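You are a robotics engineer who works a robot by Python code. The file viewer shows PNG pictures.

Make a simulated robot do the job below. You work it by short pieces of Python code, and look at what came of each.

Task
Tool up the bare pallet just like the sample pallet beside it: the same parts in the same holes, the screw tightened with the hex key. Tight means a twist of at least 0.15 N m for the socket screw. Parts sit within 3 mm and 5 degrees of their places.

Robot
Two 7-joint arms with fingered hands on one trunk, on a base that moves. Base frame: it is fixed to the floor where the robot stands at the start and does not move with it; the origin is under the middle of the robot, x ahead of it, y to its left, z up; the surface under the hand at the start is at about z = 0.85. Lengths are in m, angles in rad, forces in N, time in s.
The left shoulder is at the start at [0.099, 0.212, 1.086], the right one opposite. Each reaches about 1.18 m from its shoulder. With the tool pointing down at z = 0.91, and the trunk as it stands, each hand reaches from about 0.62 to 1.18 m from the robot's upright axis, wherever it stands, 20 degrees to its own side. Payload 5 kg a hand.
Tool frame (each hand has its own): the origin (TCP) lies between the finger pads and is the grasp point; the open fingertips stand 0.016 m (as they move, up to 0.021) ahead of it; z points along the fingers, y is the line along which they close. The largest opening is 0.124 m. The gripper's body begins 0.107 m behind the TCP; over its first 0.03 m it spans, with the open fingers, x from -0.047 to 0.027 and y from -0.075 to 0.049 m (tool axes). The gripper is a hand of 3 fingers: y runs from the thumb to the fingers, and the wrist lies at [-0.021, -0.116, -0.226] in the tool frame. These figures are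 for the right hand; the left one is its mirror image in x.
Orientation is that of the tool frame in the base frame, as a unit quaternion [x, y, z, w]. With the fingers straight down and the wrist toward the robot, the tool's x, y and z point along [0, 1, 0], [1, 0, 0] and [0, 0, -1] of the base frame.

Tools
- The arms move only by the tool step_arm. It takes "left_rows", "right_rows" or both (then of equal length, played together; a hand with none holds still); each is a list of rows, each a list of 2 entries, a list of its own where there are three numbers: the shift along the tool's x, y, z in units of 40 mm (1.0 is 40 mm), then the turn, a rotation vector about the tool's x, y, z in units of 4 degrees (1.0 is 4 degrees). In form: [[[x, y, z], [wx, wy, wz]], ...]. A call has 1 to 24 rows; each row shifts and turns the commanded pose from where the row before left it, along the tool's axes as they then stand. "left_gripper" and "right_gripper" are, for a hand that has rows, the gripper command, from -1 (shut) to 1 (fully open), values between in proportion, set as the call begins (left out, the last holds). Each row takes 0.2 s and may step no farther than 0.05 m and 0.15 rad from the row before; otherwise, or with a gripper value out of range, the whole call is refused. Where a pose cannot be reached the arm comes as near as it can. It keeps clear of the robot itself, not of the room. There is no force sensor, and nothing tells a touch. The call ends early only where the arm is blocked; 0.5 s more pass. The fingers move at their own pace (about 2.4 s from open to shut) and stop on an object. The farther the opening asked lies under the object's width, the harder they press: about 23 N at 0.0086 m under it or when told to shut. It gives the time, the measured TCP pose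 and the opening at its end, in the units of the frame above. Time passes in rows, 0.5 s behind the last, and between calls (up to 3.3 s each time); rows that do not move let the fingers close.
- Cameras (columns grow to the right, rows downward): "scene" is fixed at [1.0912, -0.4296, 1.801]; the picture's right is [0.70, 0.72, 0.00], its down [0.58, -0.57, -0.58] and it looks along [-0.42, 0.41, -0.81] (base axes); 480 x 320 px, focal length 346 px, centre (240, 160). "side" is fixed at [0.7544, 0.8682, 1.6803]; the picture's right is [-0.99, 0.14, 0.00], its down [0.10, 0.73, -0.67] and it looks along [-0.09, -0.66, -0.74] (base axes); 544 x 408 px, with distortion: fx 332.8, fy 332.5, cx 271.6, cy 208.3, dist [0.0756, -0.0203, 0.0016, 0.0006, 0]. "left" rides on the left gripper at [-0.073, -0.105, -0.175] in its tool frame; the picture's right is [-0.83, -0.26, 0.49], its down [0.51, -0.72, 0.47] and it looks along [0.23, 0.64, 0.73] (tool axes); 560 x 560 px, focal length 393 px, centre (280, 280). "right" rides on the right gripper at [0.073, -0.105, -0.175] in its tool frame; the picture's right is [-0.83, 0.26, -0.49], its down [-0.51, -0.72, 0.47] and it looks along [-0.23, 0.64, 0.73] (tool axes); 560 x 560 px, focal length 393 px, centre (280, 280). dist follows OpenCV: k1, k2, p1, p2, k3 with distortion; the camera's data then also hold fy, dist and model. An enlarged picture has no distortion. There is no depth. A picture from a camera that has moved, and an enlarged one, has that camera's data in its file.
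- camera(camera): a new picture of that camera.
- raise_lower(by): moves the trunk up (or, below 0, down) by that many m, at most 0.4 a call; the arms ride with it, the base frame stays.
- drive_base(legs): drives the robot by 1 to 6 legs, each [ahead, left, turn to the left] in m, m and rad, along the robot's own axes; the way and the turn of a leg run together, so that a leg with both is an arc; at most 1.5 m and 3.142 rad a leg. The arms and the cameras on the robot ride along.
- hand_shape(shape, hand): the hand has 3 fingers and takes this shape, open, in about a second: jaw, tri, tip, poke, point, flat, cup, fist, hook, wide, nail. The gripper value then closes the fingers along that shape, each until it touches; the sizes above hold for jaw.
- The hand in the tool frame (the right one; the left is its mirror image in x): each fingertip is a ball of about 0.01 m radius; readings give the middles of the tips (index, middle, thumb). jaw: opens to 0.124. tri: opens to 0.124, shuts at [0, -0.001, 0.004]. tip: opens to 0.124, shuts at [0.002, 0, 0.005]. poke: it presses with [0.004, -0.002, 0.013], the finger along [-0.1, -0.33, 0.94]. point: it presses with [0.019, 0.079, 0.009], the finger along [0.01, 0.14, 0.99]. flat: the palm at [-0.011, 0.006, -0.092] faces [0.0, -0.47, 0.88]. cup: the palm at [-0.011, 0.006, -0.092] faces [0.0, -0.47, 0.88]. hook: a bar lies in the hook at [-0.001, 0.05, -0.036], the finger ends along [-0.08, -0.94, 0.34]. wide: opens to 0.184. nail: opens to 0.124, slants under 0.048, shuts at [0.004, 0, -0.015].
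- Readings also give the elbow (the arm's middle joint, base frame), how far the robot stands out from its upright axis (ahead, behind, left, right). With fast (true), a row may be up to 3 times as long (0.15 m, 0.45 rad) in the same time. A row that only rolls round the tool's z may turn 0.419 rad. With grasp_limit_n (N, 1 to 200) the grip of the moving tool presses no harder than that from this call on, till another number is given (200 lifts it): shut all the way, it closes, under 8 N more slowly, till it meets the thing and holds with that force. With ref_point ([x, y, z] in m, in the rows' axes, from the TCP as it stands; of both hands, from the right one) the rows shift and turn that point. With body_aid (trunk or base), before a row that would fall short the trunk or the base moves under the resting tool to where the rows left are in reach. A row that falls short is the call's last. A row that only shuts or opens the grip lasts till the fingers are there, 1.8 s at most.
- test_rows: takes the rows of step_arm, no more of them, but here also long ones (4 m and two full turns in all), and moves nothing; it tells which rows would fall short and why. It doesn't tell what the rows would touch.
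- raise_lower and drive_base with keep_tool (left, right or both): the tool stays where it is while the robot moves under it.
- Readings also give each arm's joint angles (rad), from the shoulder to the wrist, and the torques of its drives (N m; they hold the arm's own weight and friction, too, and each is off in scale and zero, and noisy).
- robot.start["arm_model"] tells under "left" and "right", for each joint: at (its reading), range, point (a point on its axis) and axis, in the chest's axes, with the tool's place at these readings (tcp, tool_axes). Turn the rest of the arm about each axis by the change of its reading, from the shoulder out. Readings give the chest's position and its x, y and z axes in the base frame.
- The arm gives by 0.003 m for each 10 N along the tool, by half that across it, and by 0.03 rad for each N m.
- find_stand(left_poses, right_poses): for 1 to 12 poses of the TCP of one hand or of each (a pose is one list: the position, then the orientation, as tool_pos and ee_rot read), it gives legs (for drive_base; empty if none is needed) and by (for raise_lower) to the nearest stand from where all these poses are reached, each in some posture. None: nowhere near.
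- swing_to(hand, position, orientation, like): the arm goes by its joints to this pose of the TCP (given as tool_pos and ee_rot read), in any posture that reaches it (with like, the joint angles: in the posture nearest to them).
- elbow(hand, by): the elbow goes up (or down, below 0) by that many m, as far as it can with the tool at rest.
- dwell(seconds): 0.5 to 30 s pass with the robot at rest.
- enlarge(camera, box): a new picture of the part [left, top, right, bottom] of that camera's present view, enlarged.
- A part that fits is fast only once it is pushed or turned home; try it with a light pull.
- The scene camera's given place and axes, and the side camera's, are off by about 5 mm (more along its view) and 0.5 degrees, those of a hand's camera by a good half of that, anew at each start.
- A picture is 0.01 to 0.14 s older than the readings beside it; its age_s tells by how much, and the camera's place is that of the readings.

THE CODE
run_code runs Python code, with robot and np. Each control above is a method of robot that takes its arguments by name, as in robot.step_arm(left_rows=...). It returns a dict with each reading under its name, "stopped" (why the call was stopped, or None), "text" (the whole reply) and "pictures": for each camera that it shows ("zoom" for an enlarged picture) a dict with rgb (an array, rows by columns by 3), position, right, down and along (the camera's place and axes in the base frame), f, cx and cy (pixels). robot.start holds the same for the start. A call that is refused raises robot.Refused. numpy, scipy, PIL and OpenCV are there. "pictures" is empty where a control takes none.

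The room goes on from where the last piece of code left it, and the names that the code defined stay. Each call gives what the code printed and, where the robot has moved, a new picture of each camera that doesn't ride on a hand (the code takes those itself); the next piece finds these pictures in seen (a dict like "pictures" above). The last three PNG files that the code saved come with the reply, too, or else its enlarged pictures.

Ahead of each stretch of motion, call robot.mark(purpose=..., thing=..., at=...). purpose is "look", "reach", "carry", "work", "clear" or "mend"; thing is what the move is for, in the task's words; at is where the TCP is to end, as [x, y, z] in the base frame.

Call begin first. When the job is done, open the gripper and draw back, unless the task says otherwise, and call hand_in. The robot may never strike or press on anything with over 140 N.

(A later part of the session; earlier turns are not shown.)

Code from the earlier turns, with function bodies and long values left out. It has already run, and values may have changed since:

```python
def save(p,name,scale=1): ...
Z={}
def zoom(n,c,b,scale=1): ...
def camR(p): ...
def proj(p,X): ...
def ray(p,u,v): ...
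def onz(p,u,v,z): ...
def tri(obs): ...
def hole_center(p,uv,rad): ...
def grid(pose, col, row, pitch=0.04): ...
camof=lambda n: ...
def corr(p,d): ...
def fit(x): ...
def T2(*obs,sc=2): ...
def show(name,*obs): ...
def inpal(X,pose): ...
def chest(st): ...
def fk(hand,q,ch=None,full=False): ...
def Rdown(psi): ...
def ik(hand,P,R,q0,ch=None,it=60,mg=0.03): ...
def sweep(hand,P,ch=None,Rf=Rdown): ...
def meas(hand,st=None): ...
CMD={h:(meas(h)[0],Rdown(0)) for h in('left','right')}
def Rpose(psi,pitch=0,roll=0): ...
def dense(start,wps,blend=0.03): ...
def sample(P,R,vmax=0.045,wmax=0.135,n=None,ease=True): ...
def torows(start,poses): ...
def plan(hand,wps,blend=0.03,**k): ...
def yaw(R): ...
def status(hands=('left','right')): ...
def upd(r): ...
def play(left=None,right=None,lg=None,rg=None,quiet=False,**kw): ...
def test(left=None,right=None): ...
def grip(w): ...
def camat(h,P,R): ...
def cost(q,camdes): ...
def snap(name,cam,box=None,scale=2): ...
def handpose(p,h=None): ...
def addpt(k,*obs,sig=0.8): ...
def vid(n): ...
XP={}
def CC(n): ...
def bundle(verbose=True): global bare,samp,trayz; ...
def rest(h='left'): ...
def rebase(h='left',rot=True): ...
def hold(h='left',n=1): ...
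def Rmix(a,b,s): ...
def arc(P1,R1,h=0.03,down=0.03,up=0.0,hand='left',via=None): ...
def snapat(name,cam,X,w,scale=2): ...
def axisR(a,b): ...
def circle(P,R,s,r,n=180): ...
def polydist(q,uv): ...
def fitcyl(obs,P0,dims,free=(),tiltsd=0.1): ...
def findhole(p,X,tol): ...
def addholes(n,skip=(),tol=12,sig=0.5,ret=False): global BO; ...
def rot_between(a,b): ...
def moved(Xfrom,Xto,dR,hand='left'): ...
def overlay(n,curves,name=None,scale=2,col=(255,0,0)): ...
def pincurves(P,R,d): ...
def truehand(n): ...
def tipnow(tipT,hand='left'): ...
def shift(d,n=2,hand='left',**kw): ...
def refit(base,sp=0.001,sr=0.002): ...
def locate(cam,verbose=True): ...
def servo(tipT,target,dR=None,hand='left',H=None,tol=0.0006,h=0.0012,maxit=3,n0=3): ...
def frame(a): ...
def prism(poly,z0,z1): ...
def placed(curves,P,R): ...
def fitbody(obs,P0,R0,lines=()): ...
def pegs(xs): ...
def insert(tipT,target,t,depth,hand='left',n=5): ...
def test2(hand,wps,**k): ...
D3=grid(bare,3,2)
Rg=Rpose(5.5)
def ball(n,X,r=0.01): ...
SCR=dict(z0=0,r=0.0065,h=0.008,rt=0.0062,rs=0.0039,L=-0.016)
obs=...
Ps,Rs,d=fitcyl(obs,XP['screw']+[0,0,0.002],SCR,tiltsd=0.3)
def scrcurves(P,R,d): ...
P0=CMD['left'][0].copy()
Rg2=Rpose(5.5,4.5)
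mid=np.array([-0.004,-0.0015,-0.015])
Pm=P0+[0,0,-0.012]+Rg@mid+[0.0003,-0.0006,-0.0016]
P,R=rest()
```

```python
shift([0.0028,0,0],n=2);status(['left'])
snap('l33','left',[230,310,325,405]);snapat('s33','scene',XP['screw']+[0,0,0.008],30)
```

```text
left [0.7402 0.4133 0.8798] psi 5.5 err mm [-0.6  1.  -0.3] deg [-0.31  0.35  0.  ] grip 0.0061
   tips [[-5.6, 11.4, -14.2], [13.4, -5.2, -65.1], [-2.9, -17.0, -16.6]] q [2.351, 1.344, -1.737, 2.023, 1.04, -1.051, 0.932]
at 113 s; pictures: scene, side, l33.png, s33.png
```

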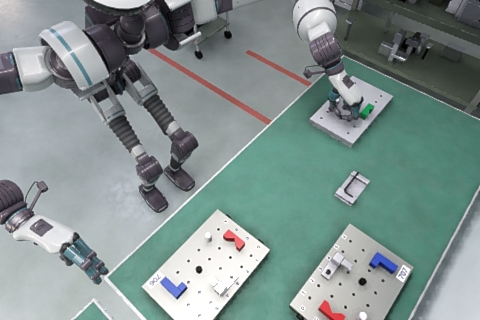

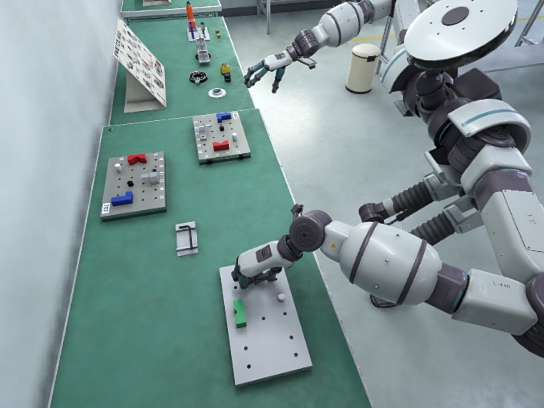

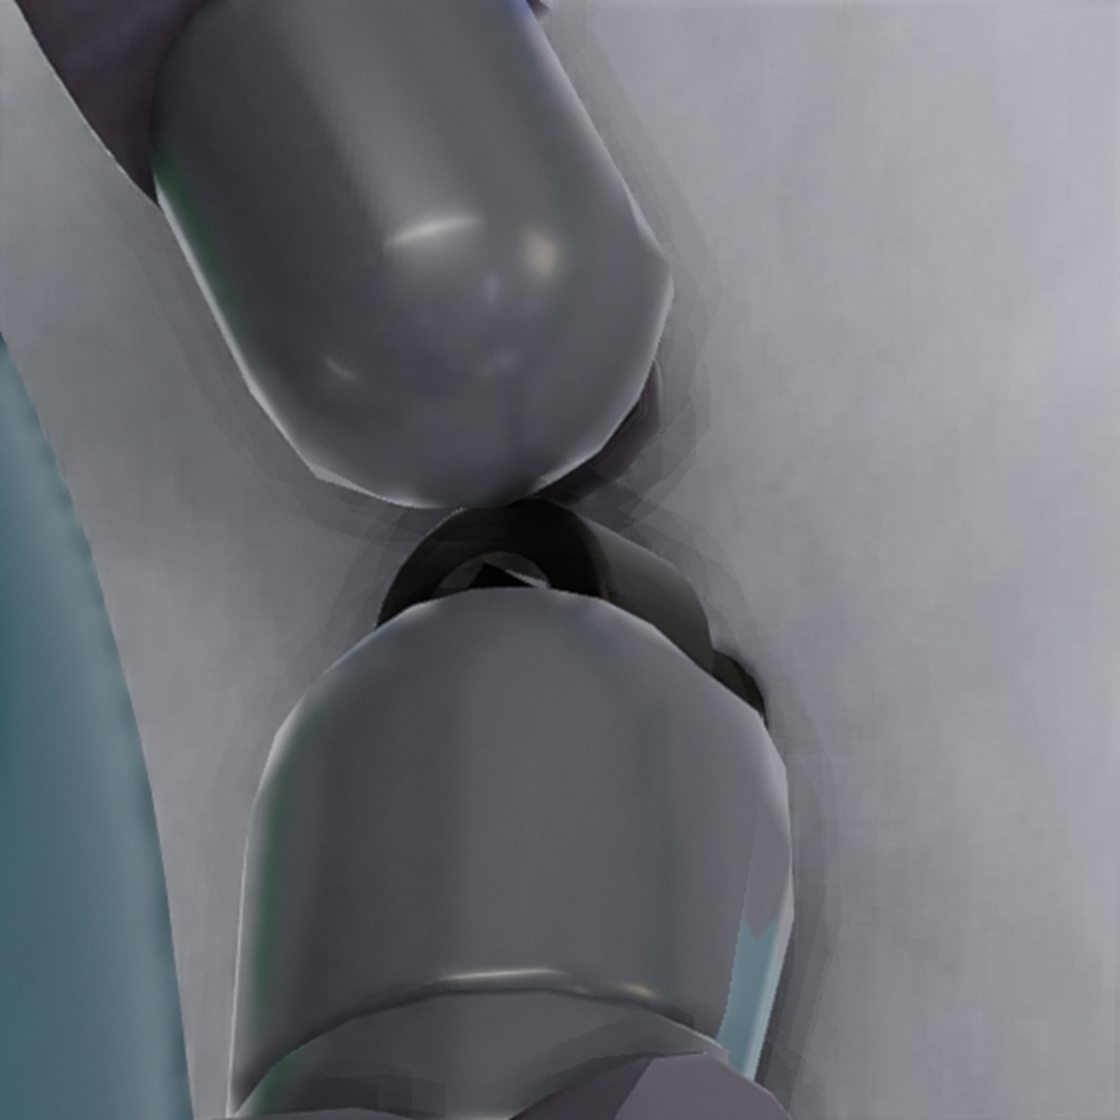

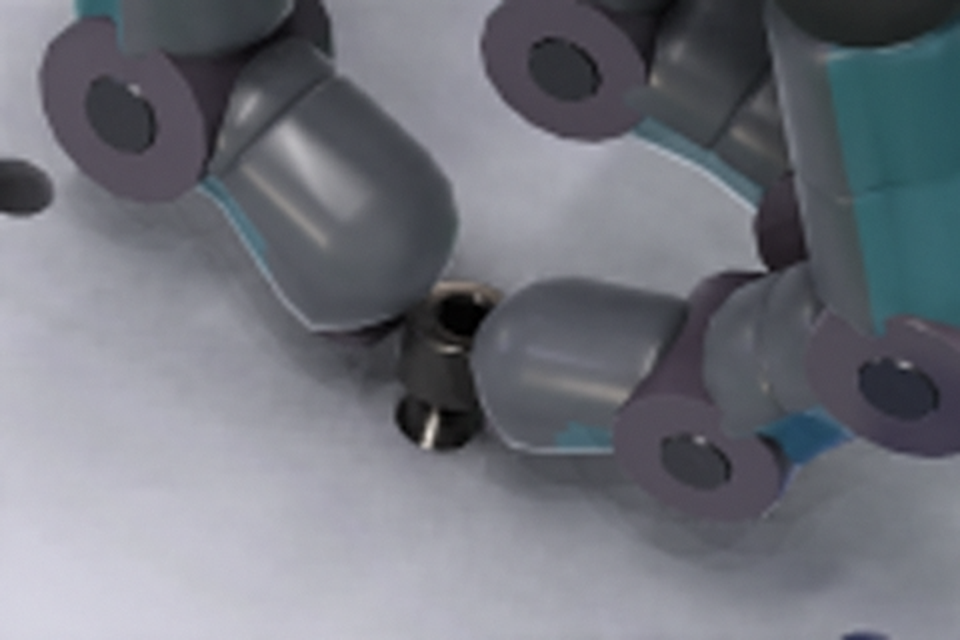

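```python
play(left=plan('left',[(CMD['left'][0]+[-0.0008,-0.0003,0.010],Rg2)],n=4))
snap('l34','left',[230,310,325,405]);snapat('s34','scene',XP['screw']+[0,0,0.012],36)
```

```text
left [0.7386 0.4122 0.8902] psi 5.5 err mm [-1.4  0.2  0.1] deg [-0.39  0.26 -0.08] grip 0.0061
   tips [[-6.2, 11.4, -15.4], [13.4, -5.2, -65.1], [-2.9, -17.0, -16.6]] q [2.36, 1.346, -1.724, 2.026, 1.054, -1.066, 0.923]
at 114 s; pictures: scene, side, l34.png, s34.png
```

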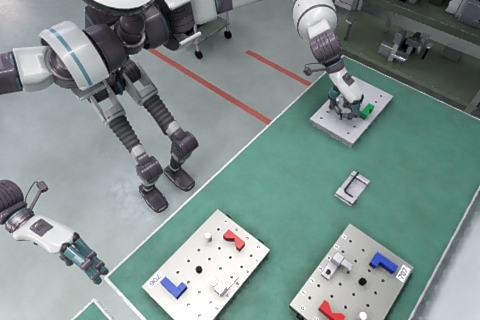

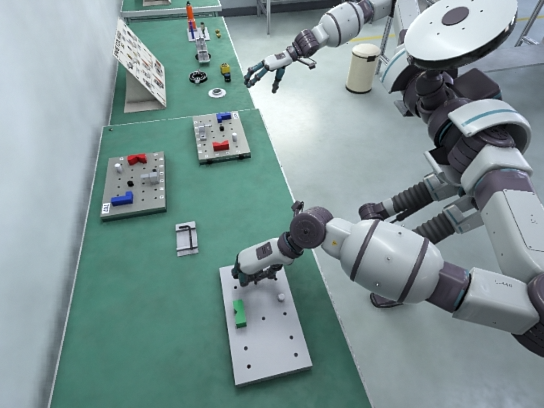

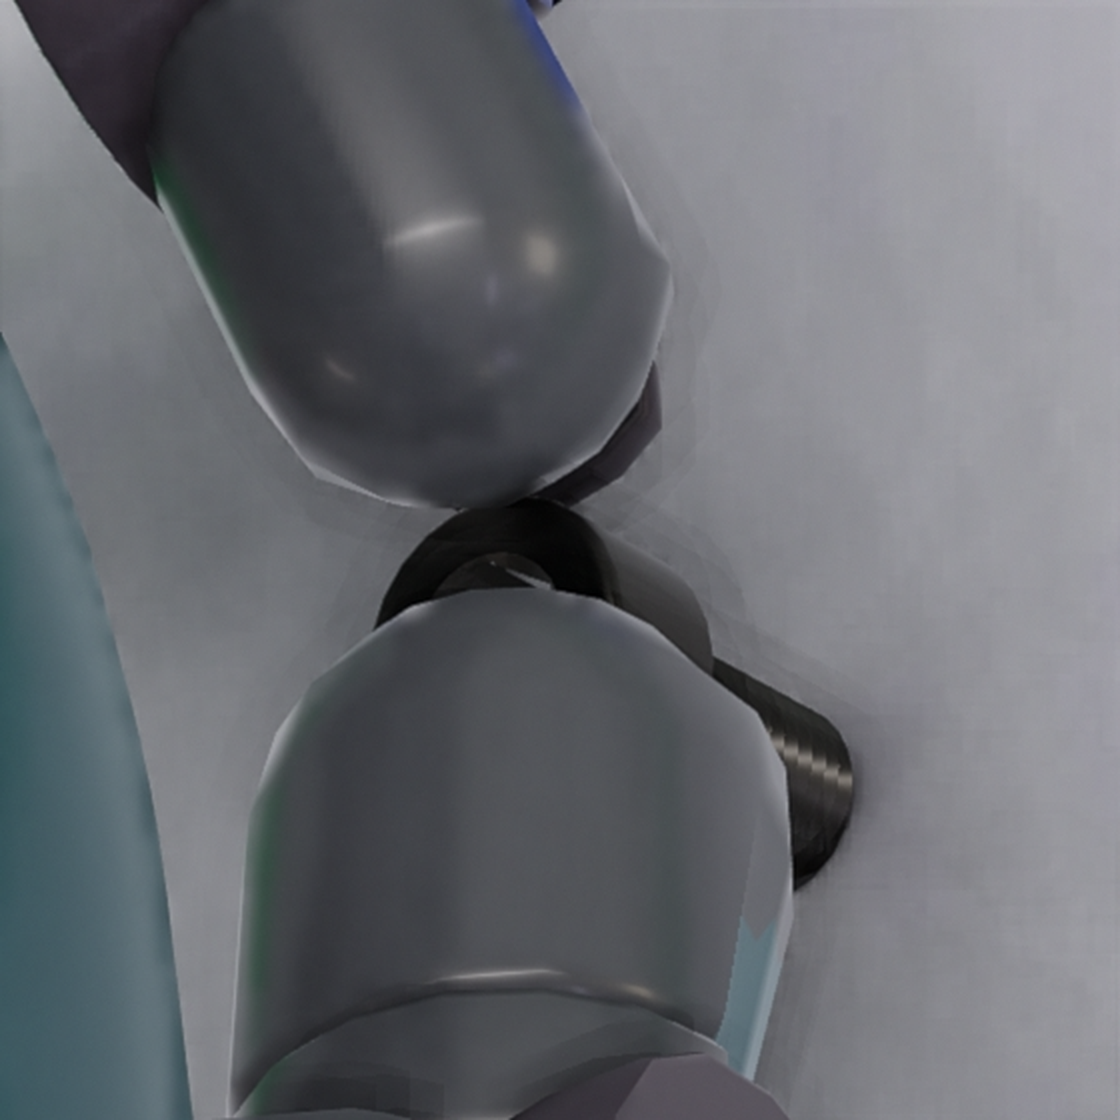

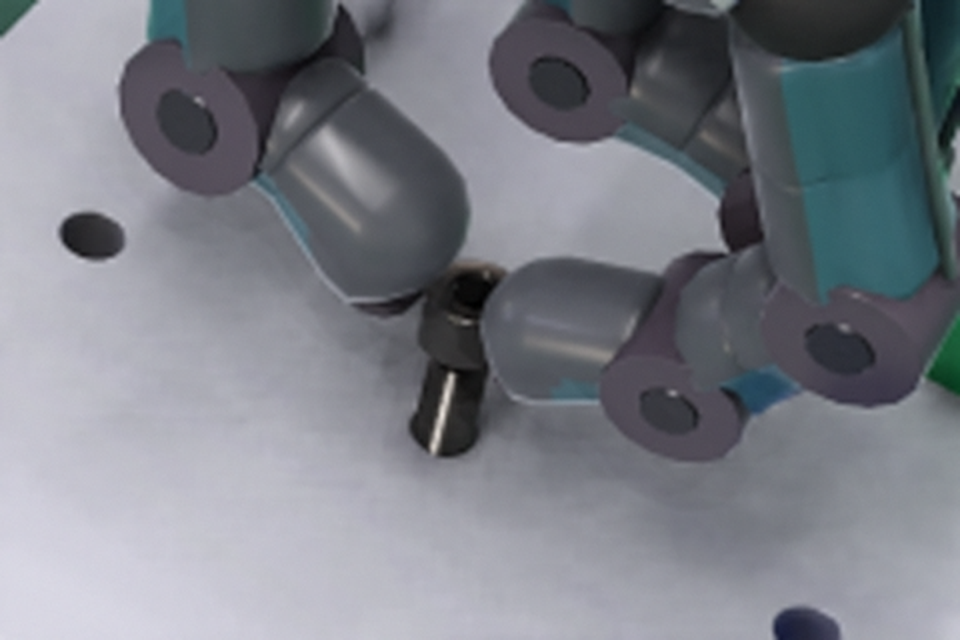

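```python
play(left=plan('left',[(CMD['left'][0]+[0,0,0.012],Rg2)],n=4))
snap('l35','left',[230,310,325,405]);snapat('s35','scene',XP['screw']+[0,0,0.018],36)
```

```text
left [0.7379 0.4129 0.9021] psi 5.4 err mm [-2.1  0.9  0. ] deg [-0.22  0.11 -0.16] grip 0.0061
   tips [[-6.2, 11.4, -15.4], [13.4, -5.2, -65.1], [-2.9, -17.0, -16.6]] q [2.368, 1.344, -1.709, 2.025, 1.073, -1.084, 0.909]
at 115 s; pictures: scene, side, l35.png, s35.png
```

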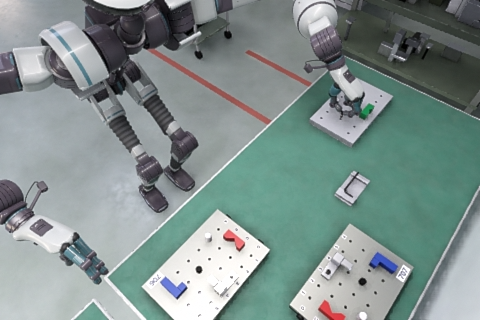

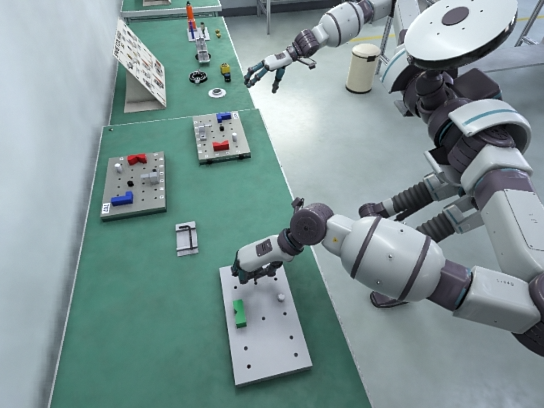

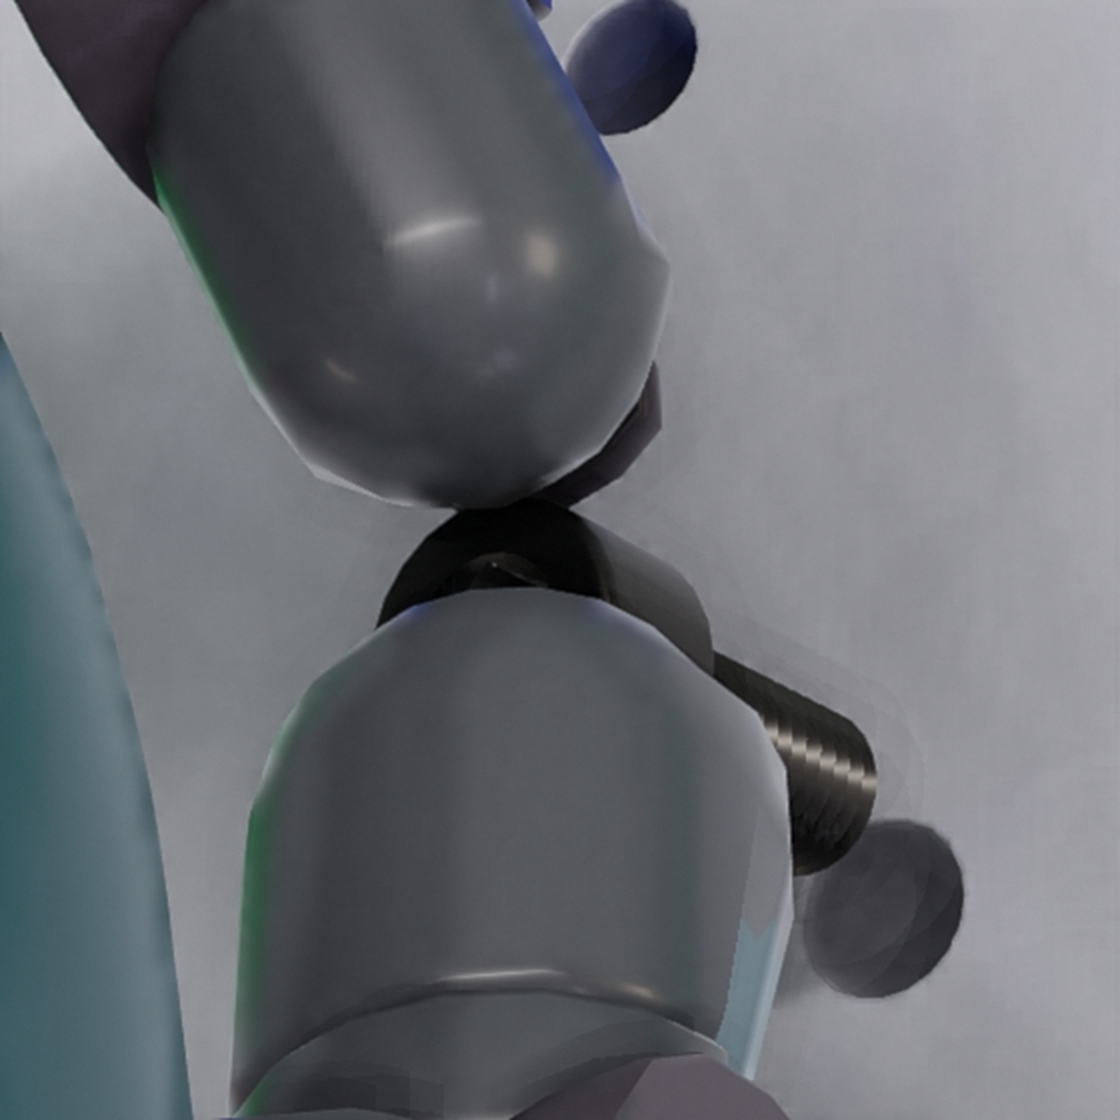

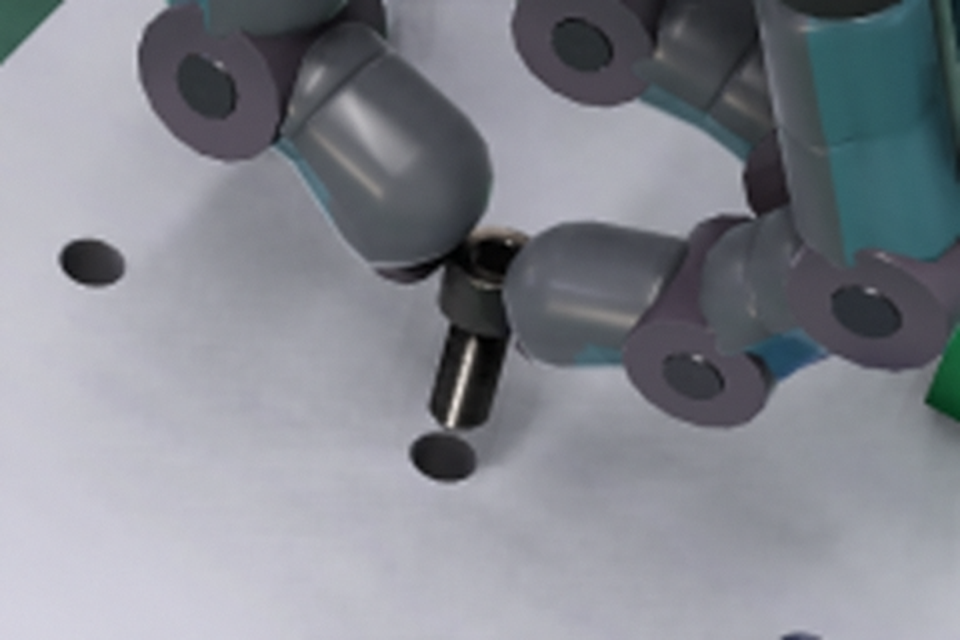

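```python
R1=Rpose(3,3);P1=D3+[0,0,0.0123+0.007]-R1@[-0.0035,-0.0015,0.0195]
pl=plan('left',arc(P1,R1,h=0.012,down=0.035,up=0.035),blend=0.025,vmax=0.04);print(len(pl),P1);test(left=pl)
play(left=pl)
vl=locate('left');vr=locate('right')
snapat('r36','right',D3+[0,0,0.03],70);snap('l36','left',[230,310,325,405]);snapat('d36','side',D3+[0,0,0.03],40)
```

```text
21 [ 0.8753 -0.2504  0.9161]
every row is in reach
left fingertips at the last pose, as now bent (base frame): [[0.887, -0.256, 0.933], [0.868, -0.237, 0.982], [0.858, -0.254, 0.933]]
left [ 0.8763 -0.2482  0.915 ] psi 3.3 err mm [ 1.   2.2 -1.1] deg [ 0.08 -0.08  0.33] grip 0.003
   tips [[-6.3, 10.2, -13.3], [13.4, -5.2, -65.1], [-3.2, -16.8, -16.1]] q [2.365, -0.005, -1.67, 1.253, 1.061, -1.367, 1.396]
left 7 holes rms 0.38 [-1.32  0.6   0.66 -0.28 -0.85  0.12]
right 10 holes rms 0.42 [-0.19 -0.71 -0.88  1.06 -1.14 -0.74]
at 120 s; pictures: scene, side, r36.png, l36.png, d36.png
```

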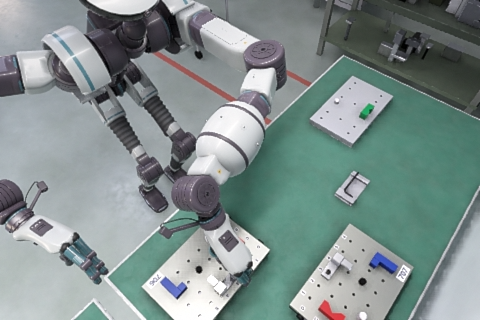

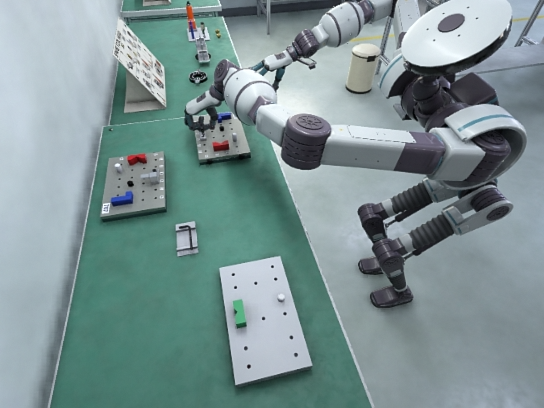

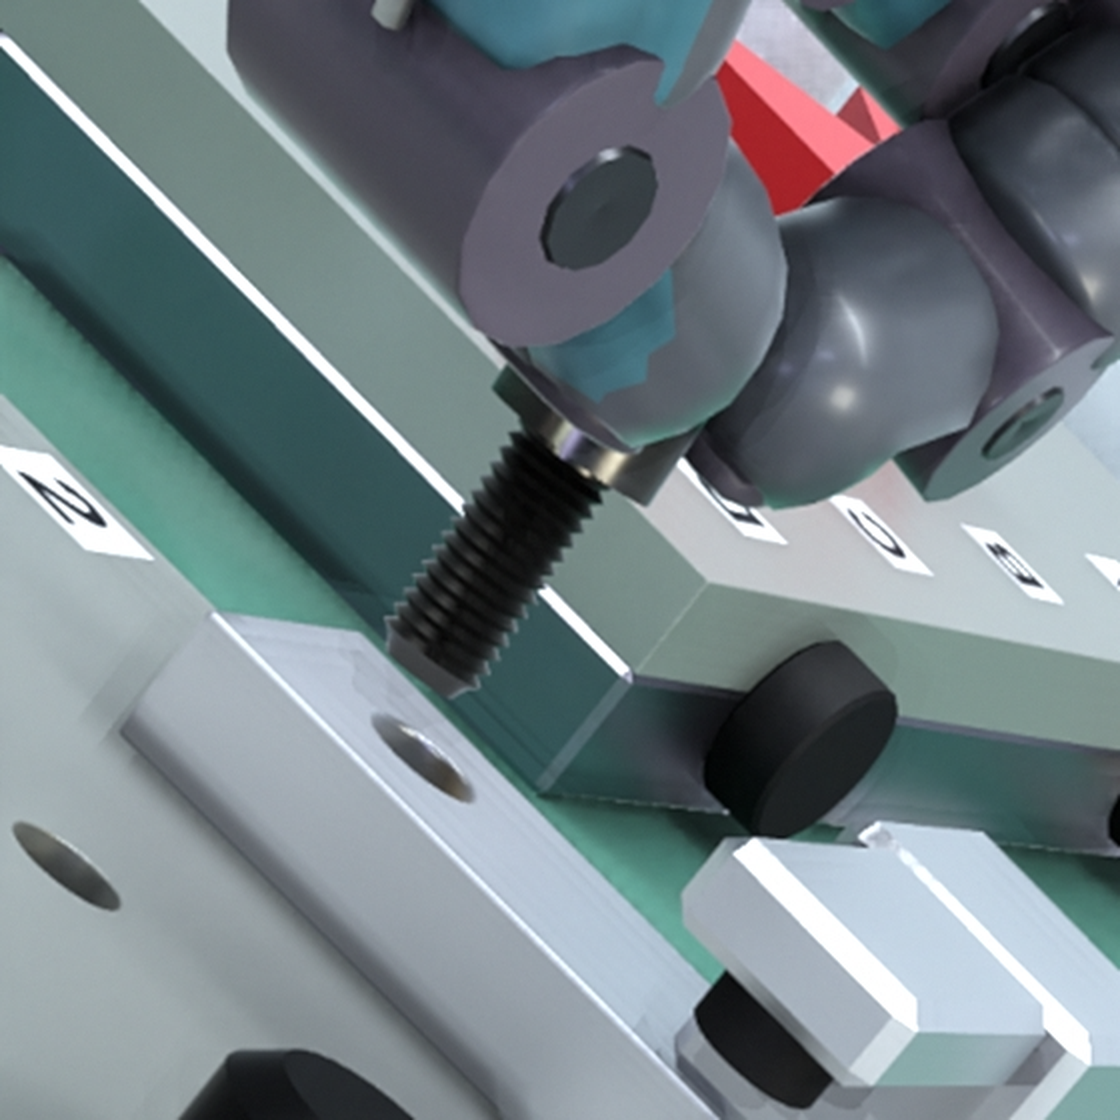

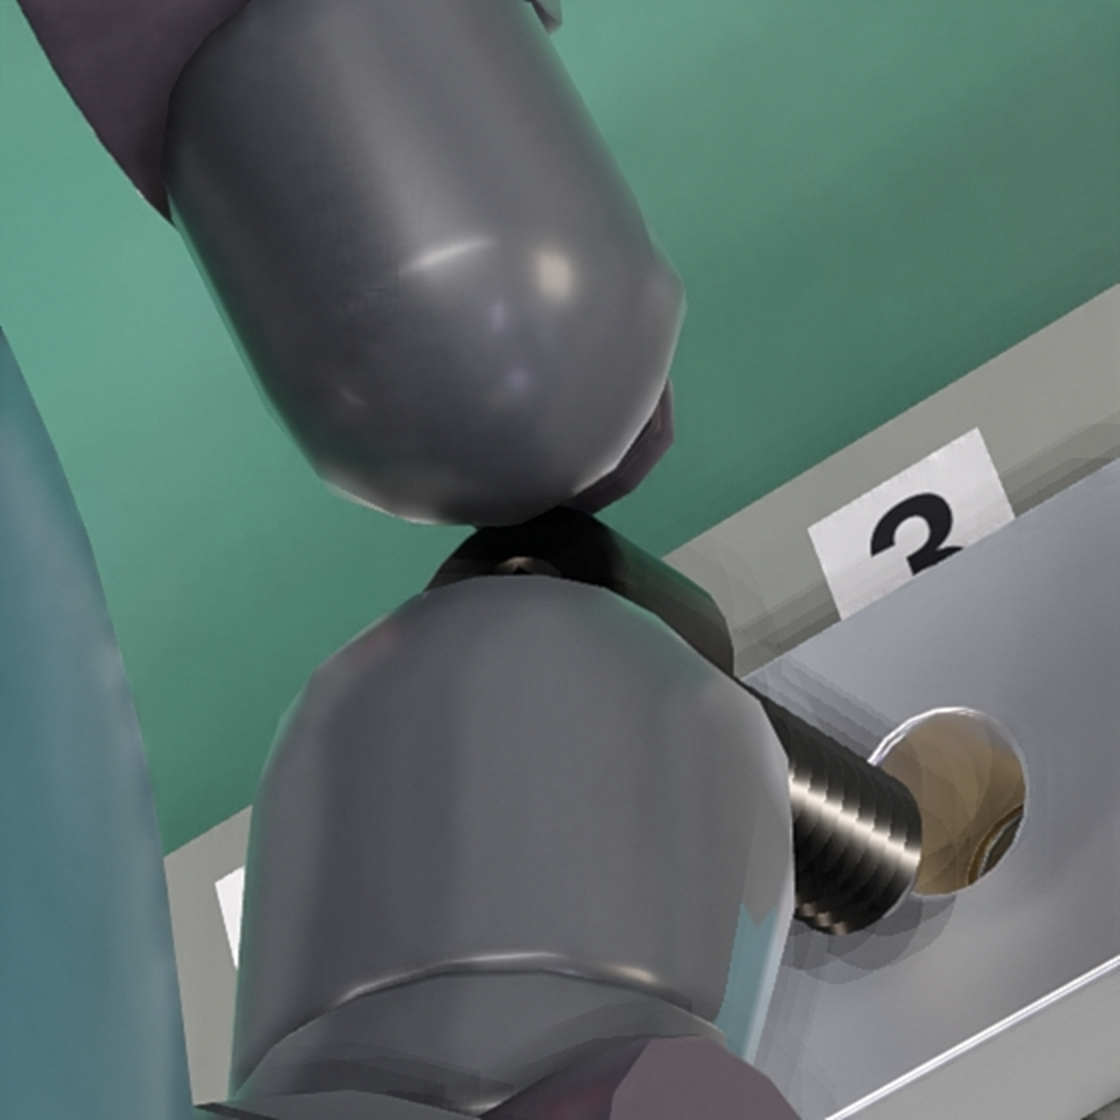

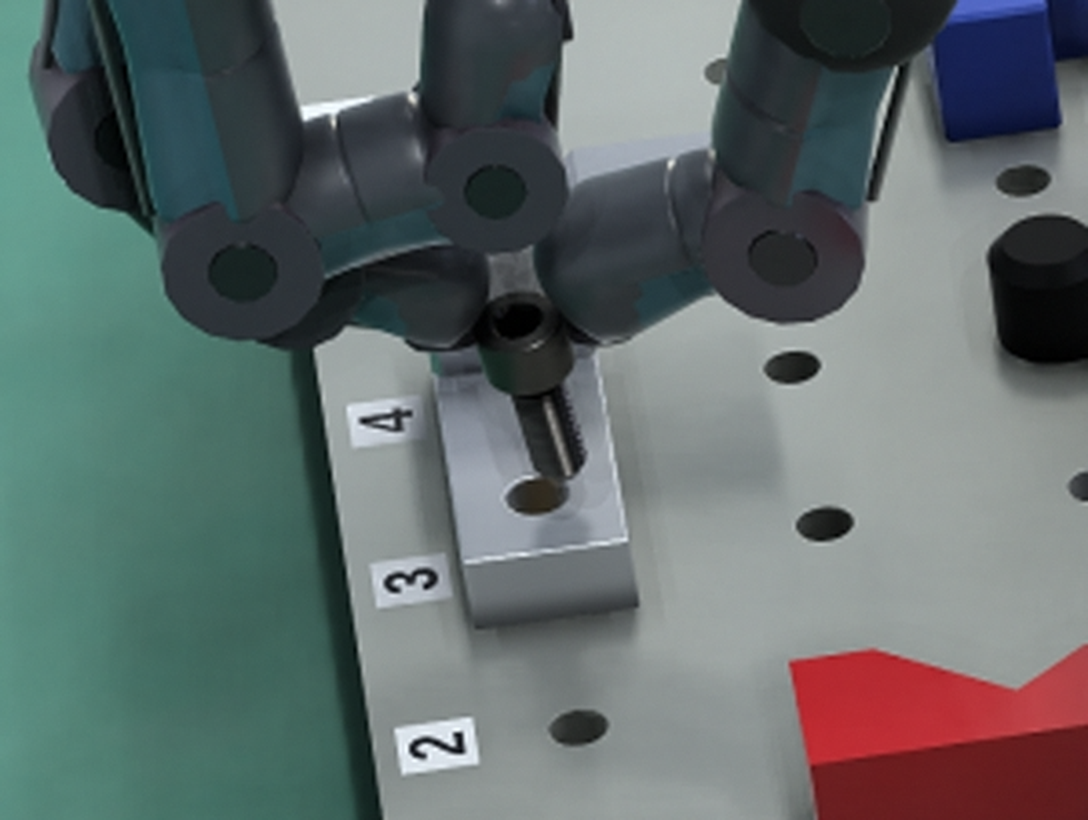

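```python
SCR=dict(z0=0,r=0.0065,h=0.008,rt=0.0062,rs=0.00395,L=-0.020,re=0.0029,Lc=-0.019)
obs=[('r36','sil','rs',[(512,437),(460,512),(391,616),(607,487),(555,573),(478,688)]),('r36','circ',('L','re'),[(388,650),(415,678),(450,696)]),('r36','circ',('z0','r'),[(494,387),(530,428),(600,478),(648,504)]),
('d36','sil','r',[(478,335),(483,365),(574,358)]),('d36','circ',('z0','r'),[(492,380),(530,394),(566,378)]),('d36','sil','rs',[(513,400),(534,465),(566,388),(586,455)]),
('l36','sil','rs',[(760,693),(830,735),(890,772)]),('l36','circ',('Lc','rs'),[(921,850),(895,905),(850,932)]),('l36','sil','r',[(590,513),(690,582)]),('l36','circ',('z0','r'),[(715,610),(733,660)])]
Ps,Rs,d=fitcyl(obs,D3+[0,0,0.038],SCR,free=('L','Lc'),tiltsd=0.3);SCR=dict(d)
H=truehand(vl);tip=Ps+Rs[:,2]*d['L'];CH=D3+[0,0,0.0123]
print('tip-hole',(tip-CH)*1000,'underside in tool',H[1].T@(Ps-H[0])*1000,'axis',H[1].T@Rs[:,2],'hand-cmd',(H[0]-CMD['left'][0])*1000)
for n in('r36','l36','d36'):overlay(n,scrcurves(Ps,Rs,d)+[circle(CH,np.eye(3),0,0.0045)])
```

```text
rms(0.1mm) 1.94 P [ 0.8722 -0.2493  0.9149] axis [0.0605 0.1096 0.9921] sd [0.0001 0.0001 0.0001 0.005  0.0064] {'L': -20.07, 'Lc': -18.66}
tip-hole [-4.0242  2.3755  5.429 ] underside in tool [-3.0349 -4.0911  0.8763] axis [ 0.1082  0.1201 -0.9869] hand-cmd [ 0.7563  4.3105 -0.1092]
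at 120 s; pictures: r36.png, l36.png, d36.png
```

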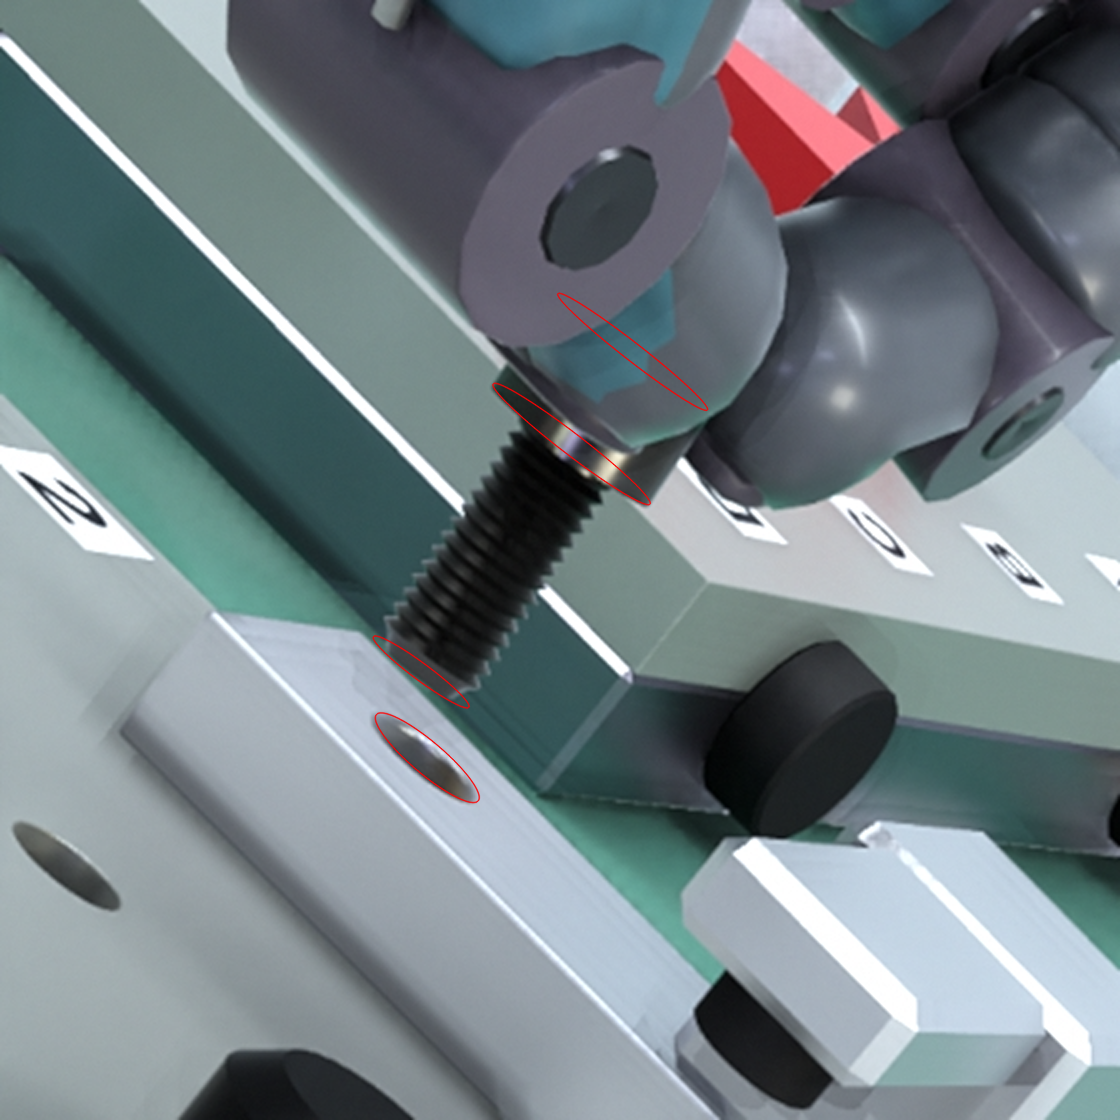

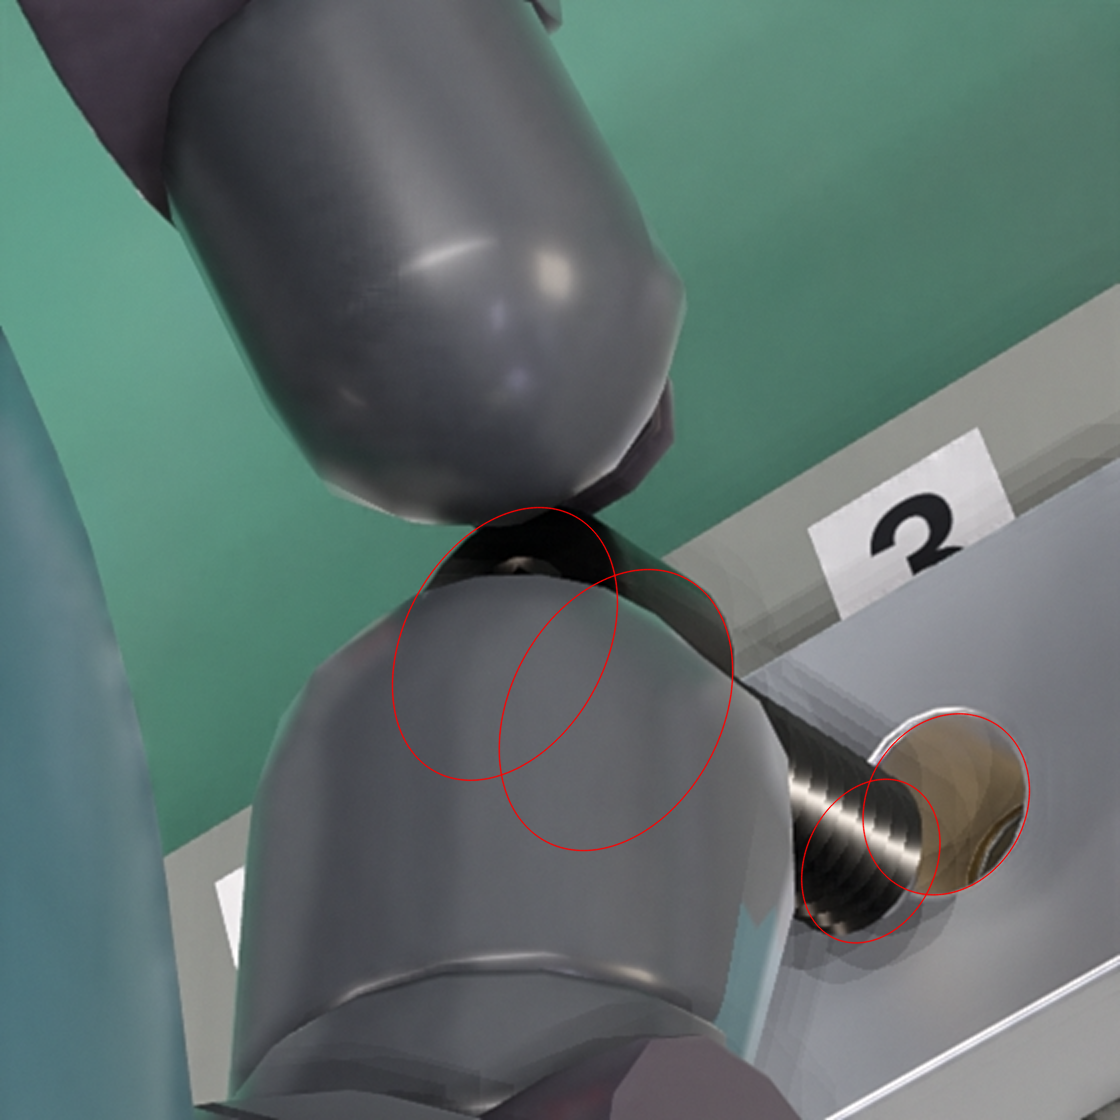

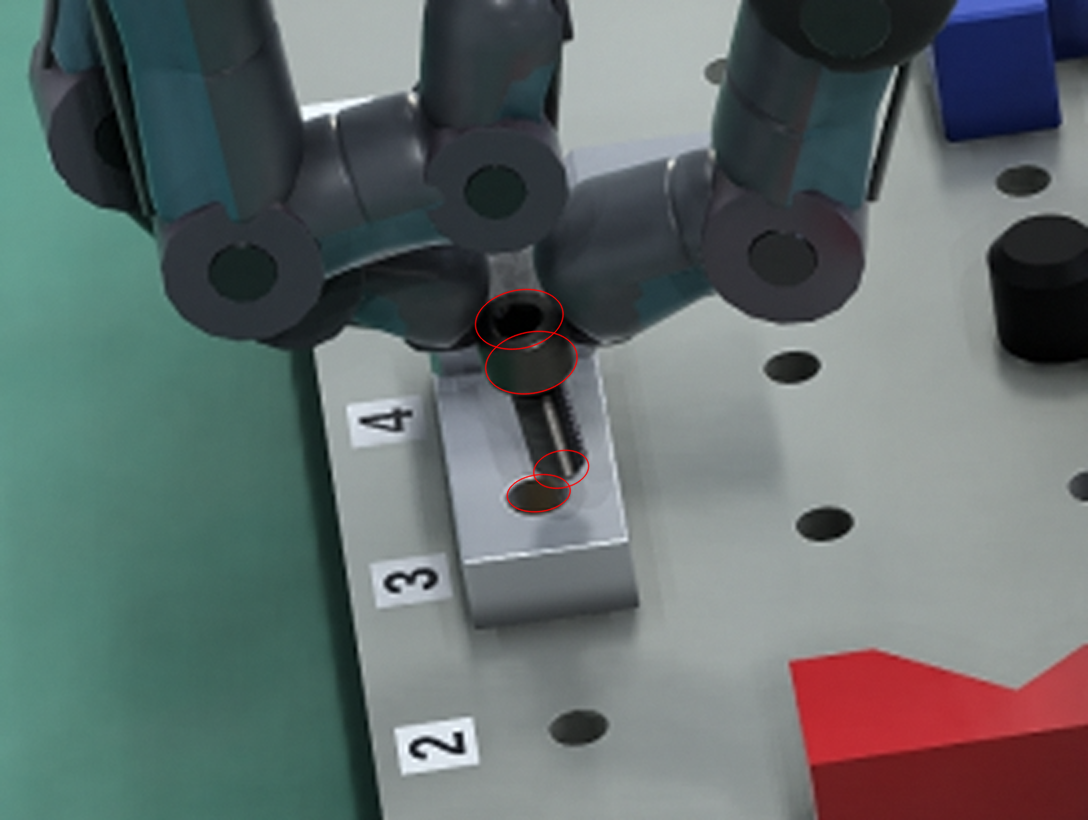

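```python
tipT=H[1].T@(tip-H[0]);axT=H[1].T@Rs[:,2]
t,P,R=servo(tipT,CH+[0.0001,0.0001,0],rot_between(Rs[:,2],np.array([0,0,1.])),H=H,h=0.0014,tol=0.0009,maxit=1,n0=4);status(['left'])
locate('right');snapat('r37','right',D3+[0,0,0.025],70);snap('l37','left',[230,310,325,405])
Rq=rot_between(np.array([0,0,1.]),R@axT);Pq=t-Rq[:,2]*SCR['L']
for n in('r37','l37'):overlay(n,scrcurves(Pq,Rq,SCR)+[circle(CH,np.eye(3),0,0.0045)])
```

```text
tip-target [-0.61 -1.39  1.64]
tip-target [ 0.   -1.1   1.42]
left [ 0.8795 -0.2529  0.9122] psi 2.8 err mm [0.8 0.9 0. ] deg [-0.22  0.04  0.32] grip 0.0033
   tips [[-7.1, 10.9, -12.4], [13.4, -5.2, -65.1], [-3.2, -16.8, -16.1]] q [2.337, -0.056, -1.641, 1.222, 0.946, -1.459, 1.351]
right 10 holes rms 0.37 [-0.26 -0.74 -0.81  1.02 -1.12 -0.71]
at 122 s; pictures: scene, side, r37.png, l37.png
```

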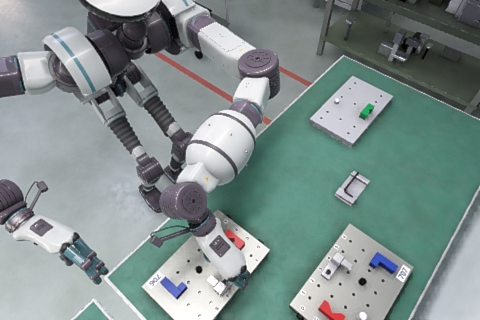

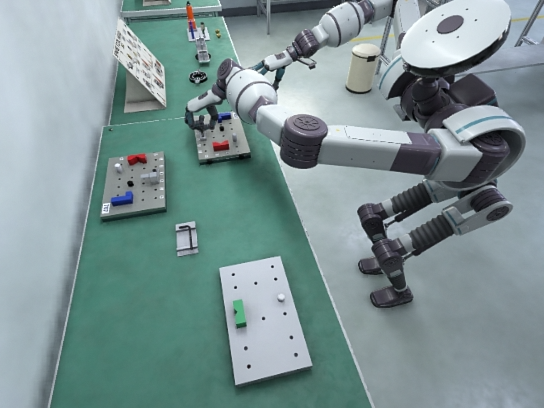

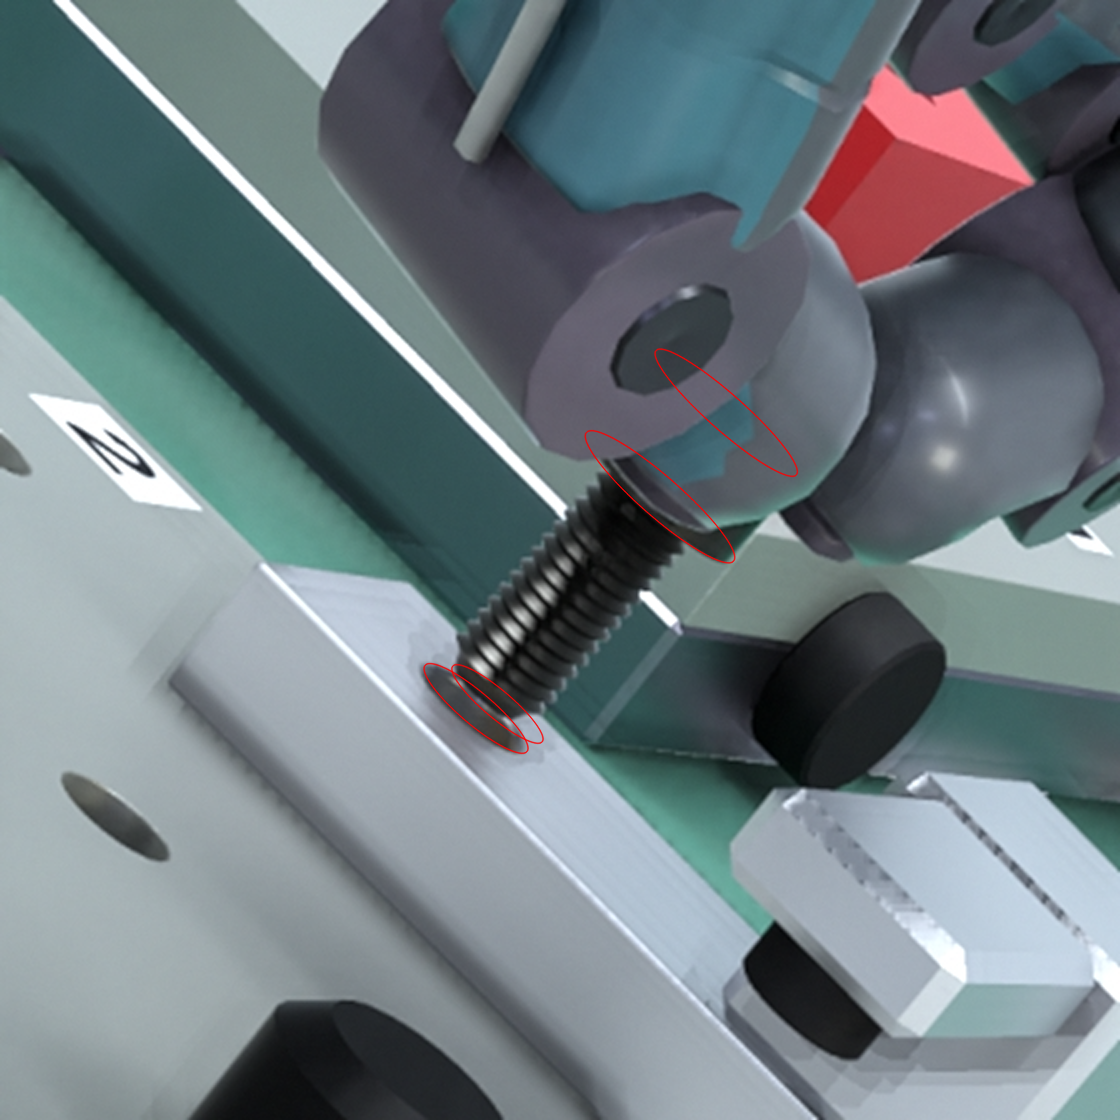

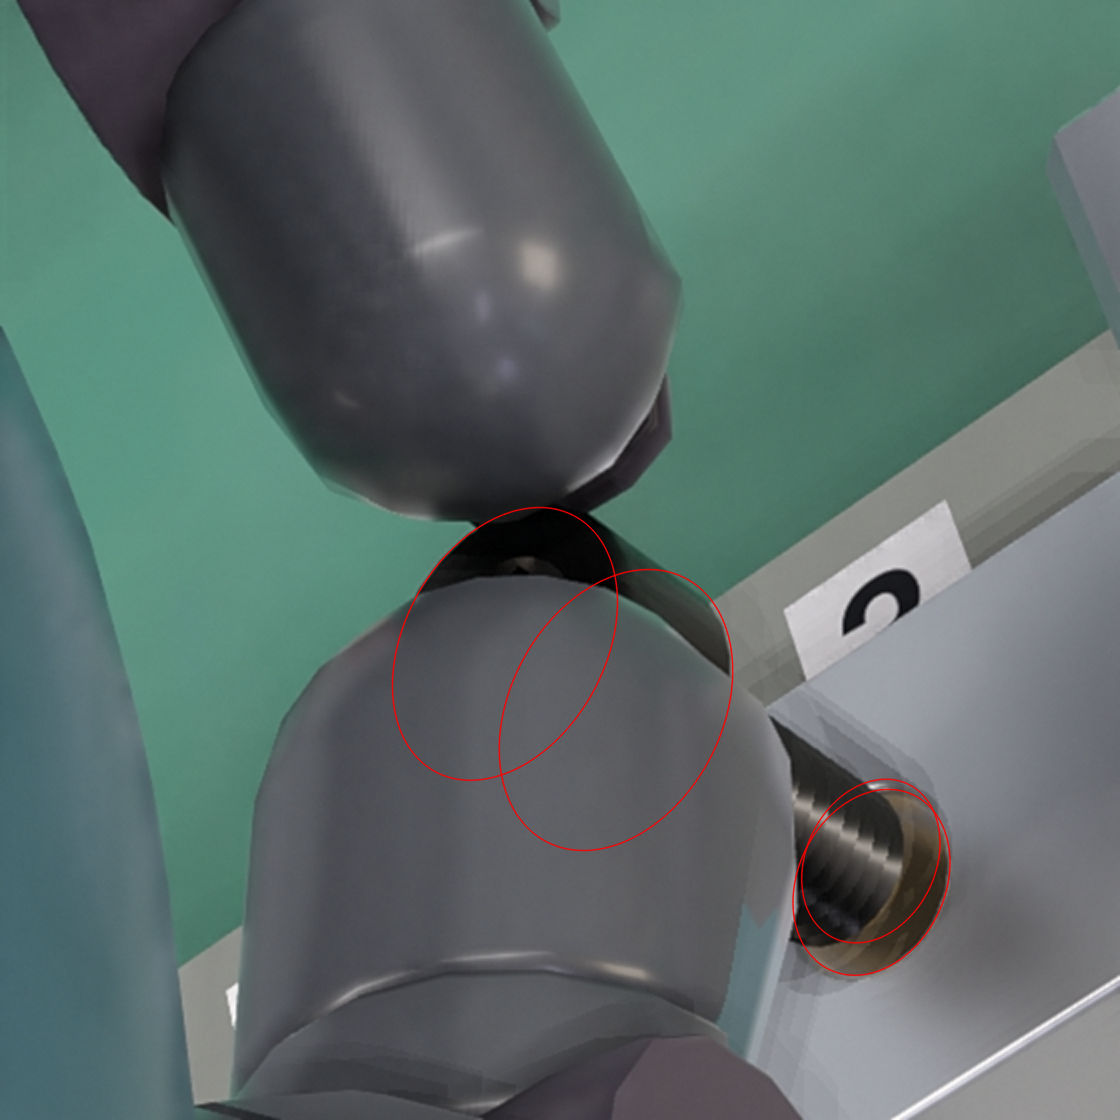

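```python
P0,R0=CMD['left']
play(left=plan('left',[(P0+[0.0001,0.0002,-0.003],R0),(P0+[0.0001,0.001,-0.0135],R0)],blend=0,n=5))
t,P,R=tipnow(tipT);print('tip-D3 (if unslipped)',(t-D3)*1000,'hand-cmd',(P-CMD['left'][0])*1000)
locate('right');snapat('r38','right',D3+[0,0,0.02],70);snap('l38','left',[230,310,325,405]);snapat('d38','side',D3+[0,0,0.02],40)
for n in('r38','l38','d38'):overlay(n,[circle(D3,np.eye(3),0.020,0.0065),circle(D3,np.eye(3),0.028,0.0062),circle(CH,np.eye(3),0,0.0045)])
```

```text
left [ 0.879  -0.2531  0.9003] psi 2.8 err mm [ 0.2 -0.3  1.6] deg [-0.22  0.04  0.32] grip 0.0033
   tips [[-7.1, 10.9, -12.4], [13.4, -5.2, -65.1], [-3.2, -16.8, -16.1]] q [2.321, -0.054, -1.646, 1.225, 0.932, -1.452, 1.358]
tip-D3 (if unslipped) [ 0.9037 -0.1125  1.3883] hand-cmd [0.9056 1.9153 1.7556]
right 10 holes rms 0.33 [-0.25 -0.7  -0.77  0.98 -1.11 -0.76]
at 124 s; pictures: scene, side, r38.png, l38.png, d38.png
```

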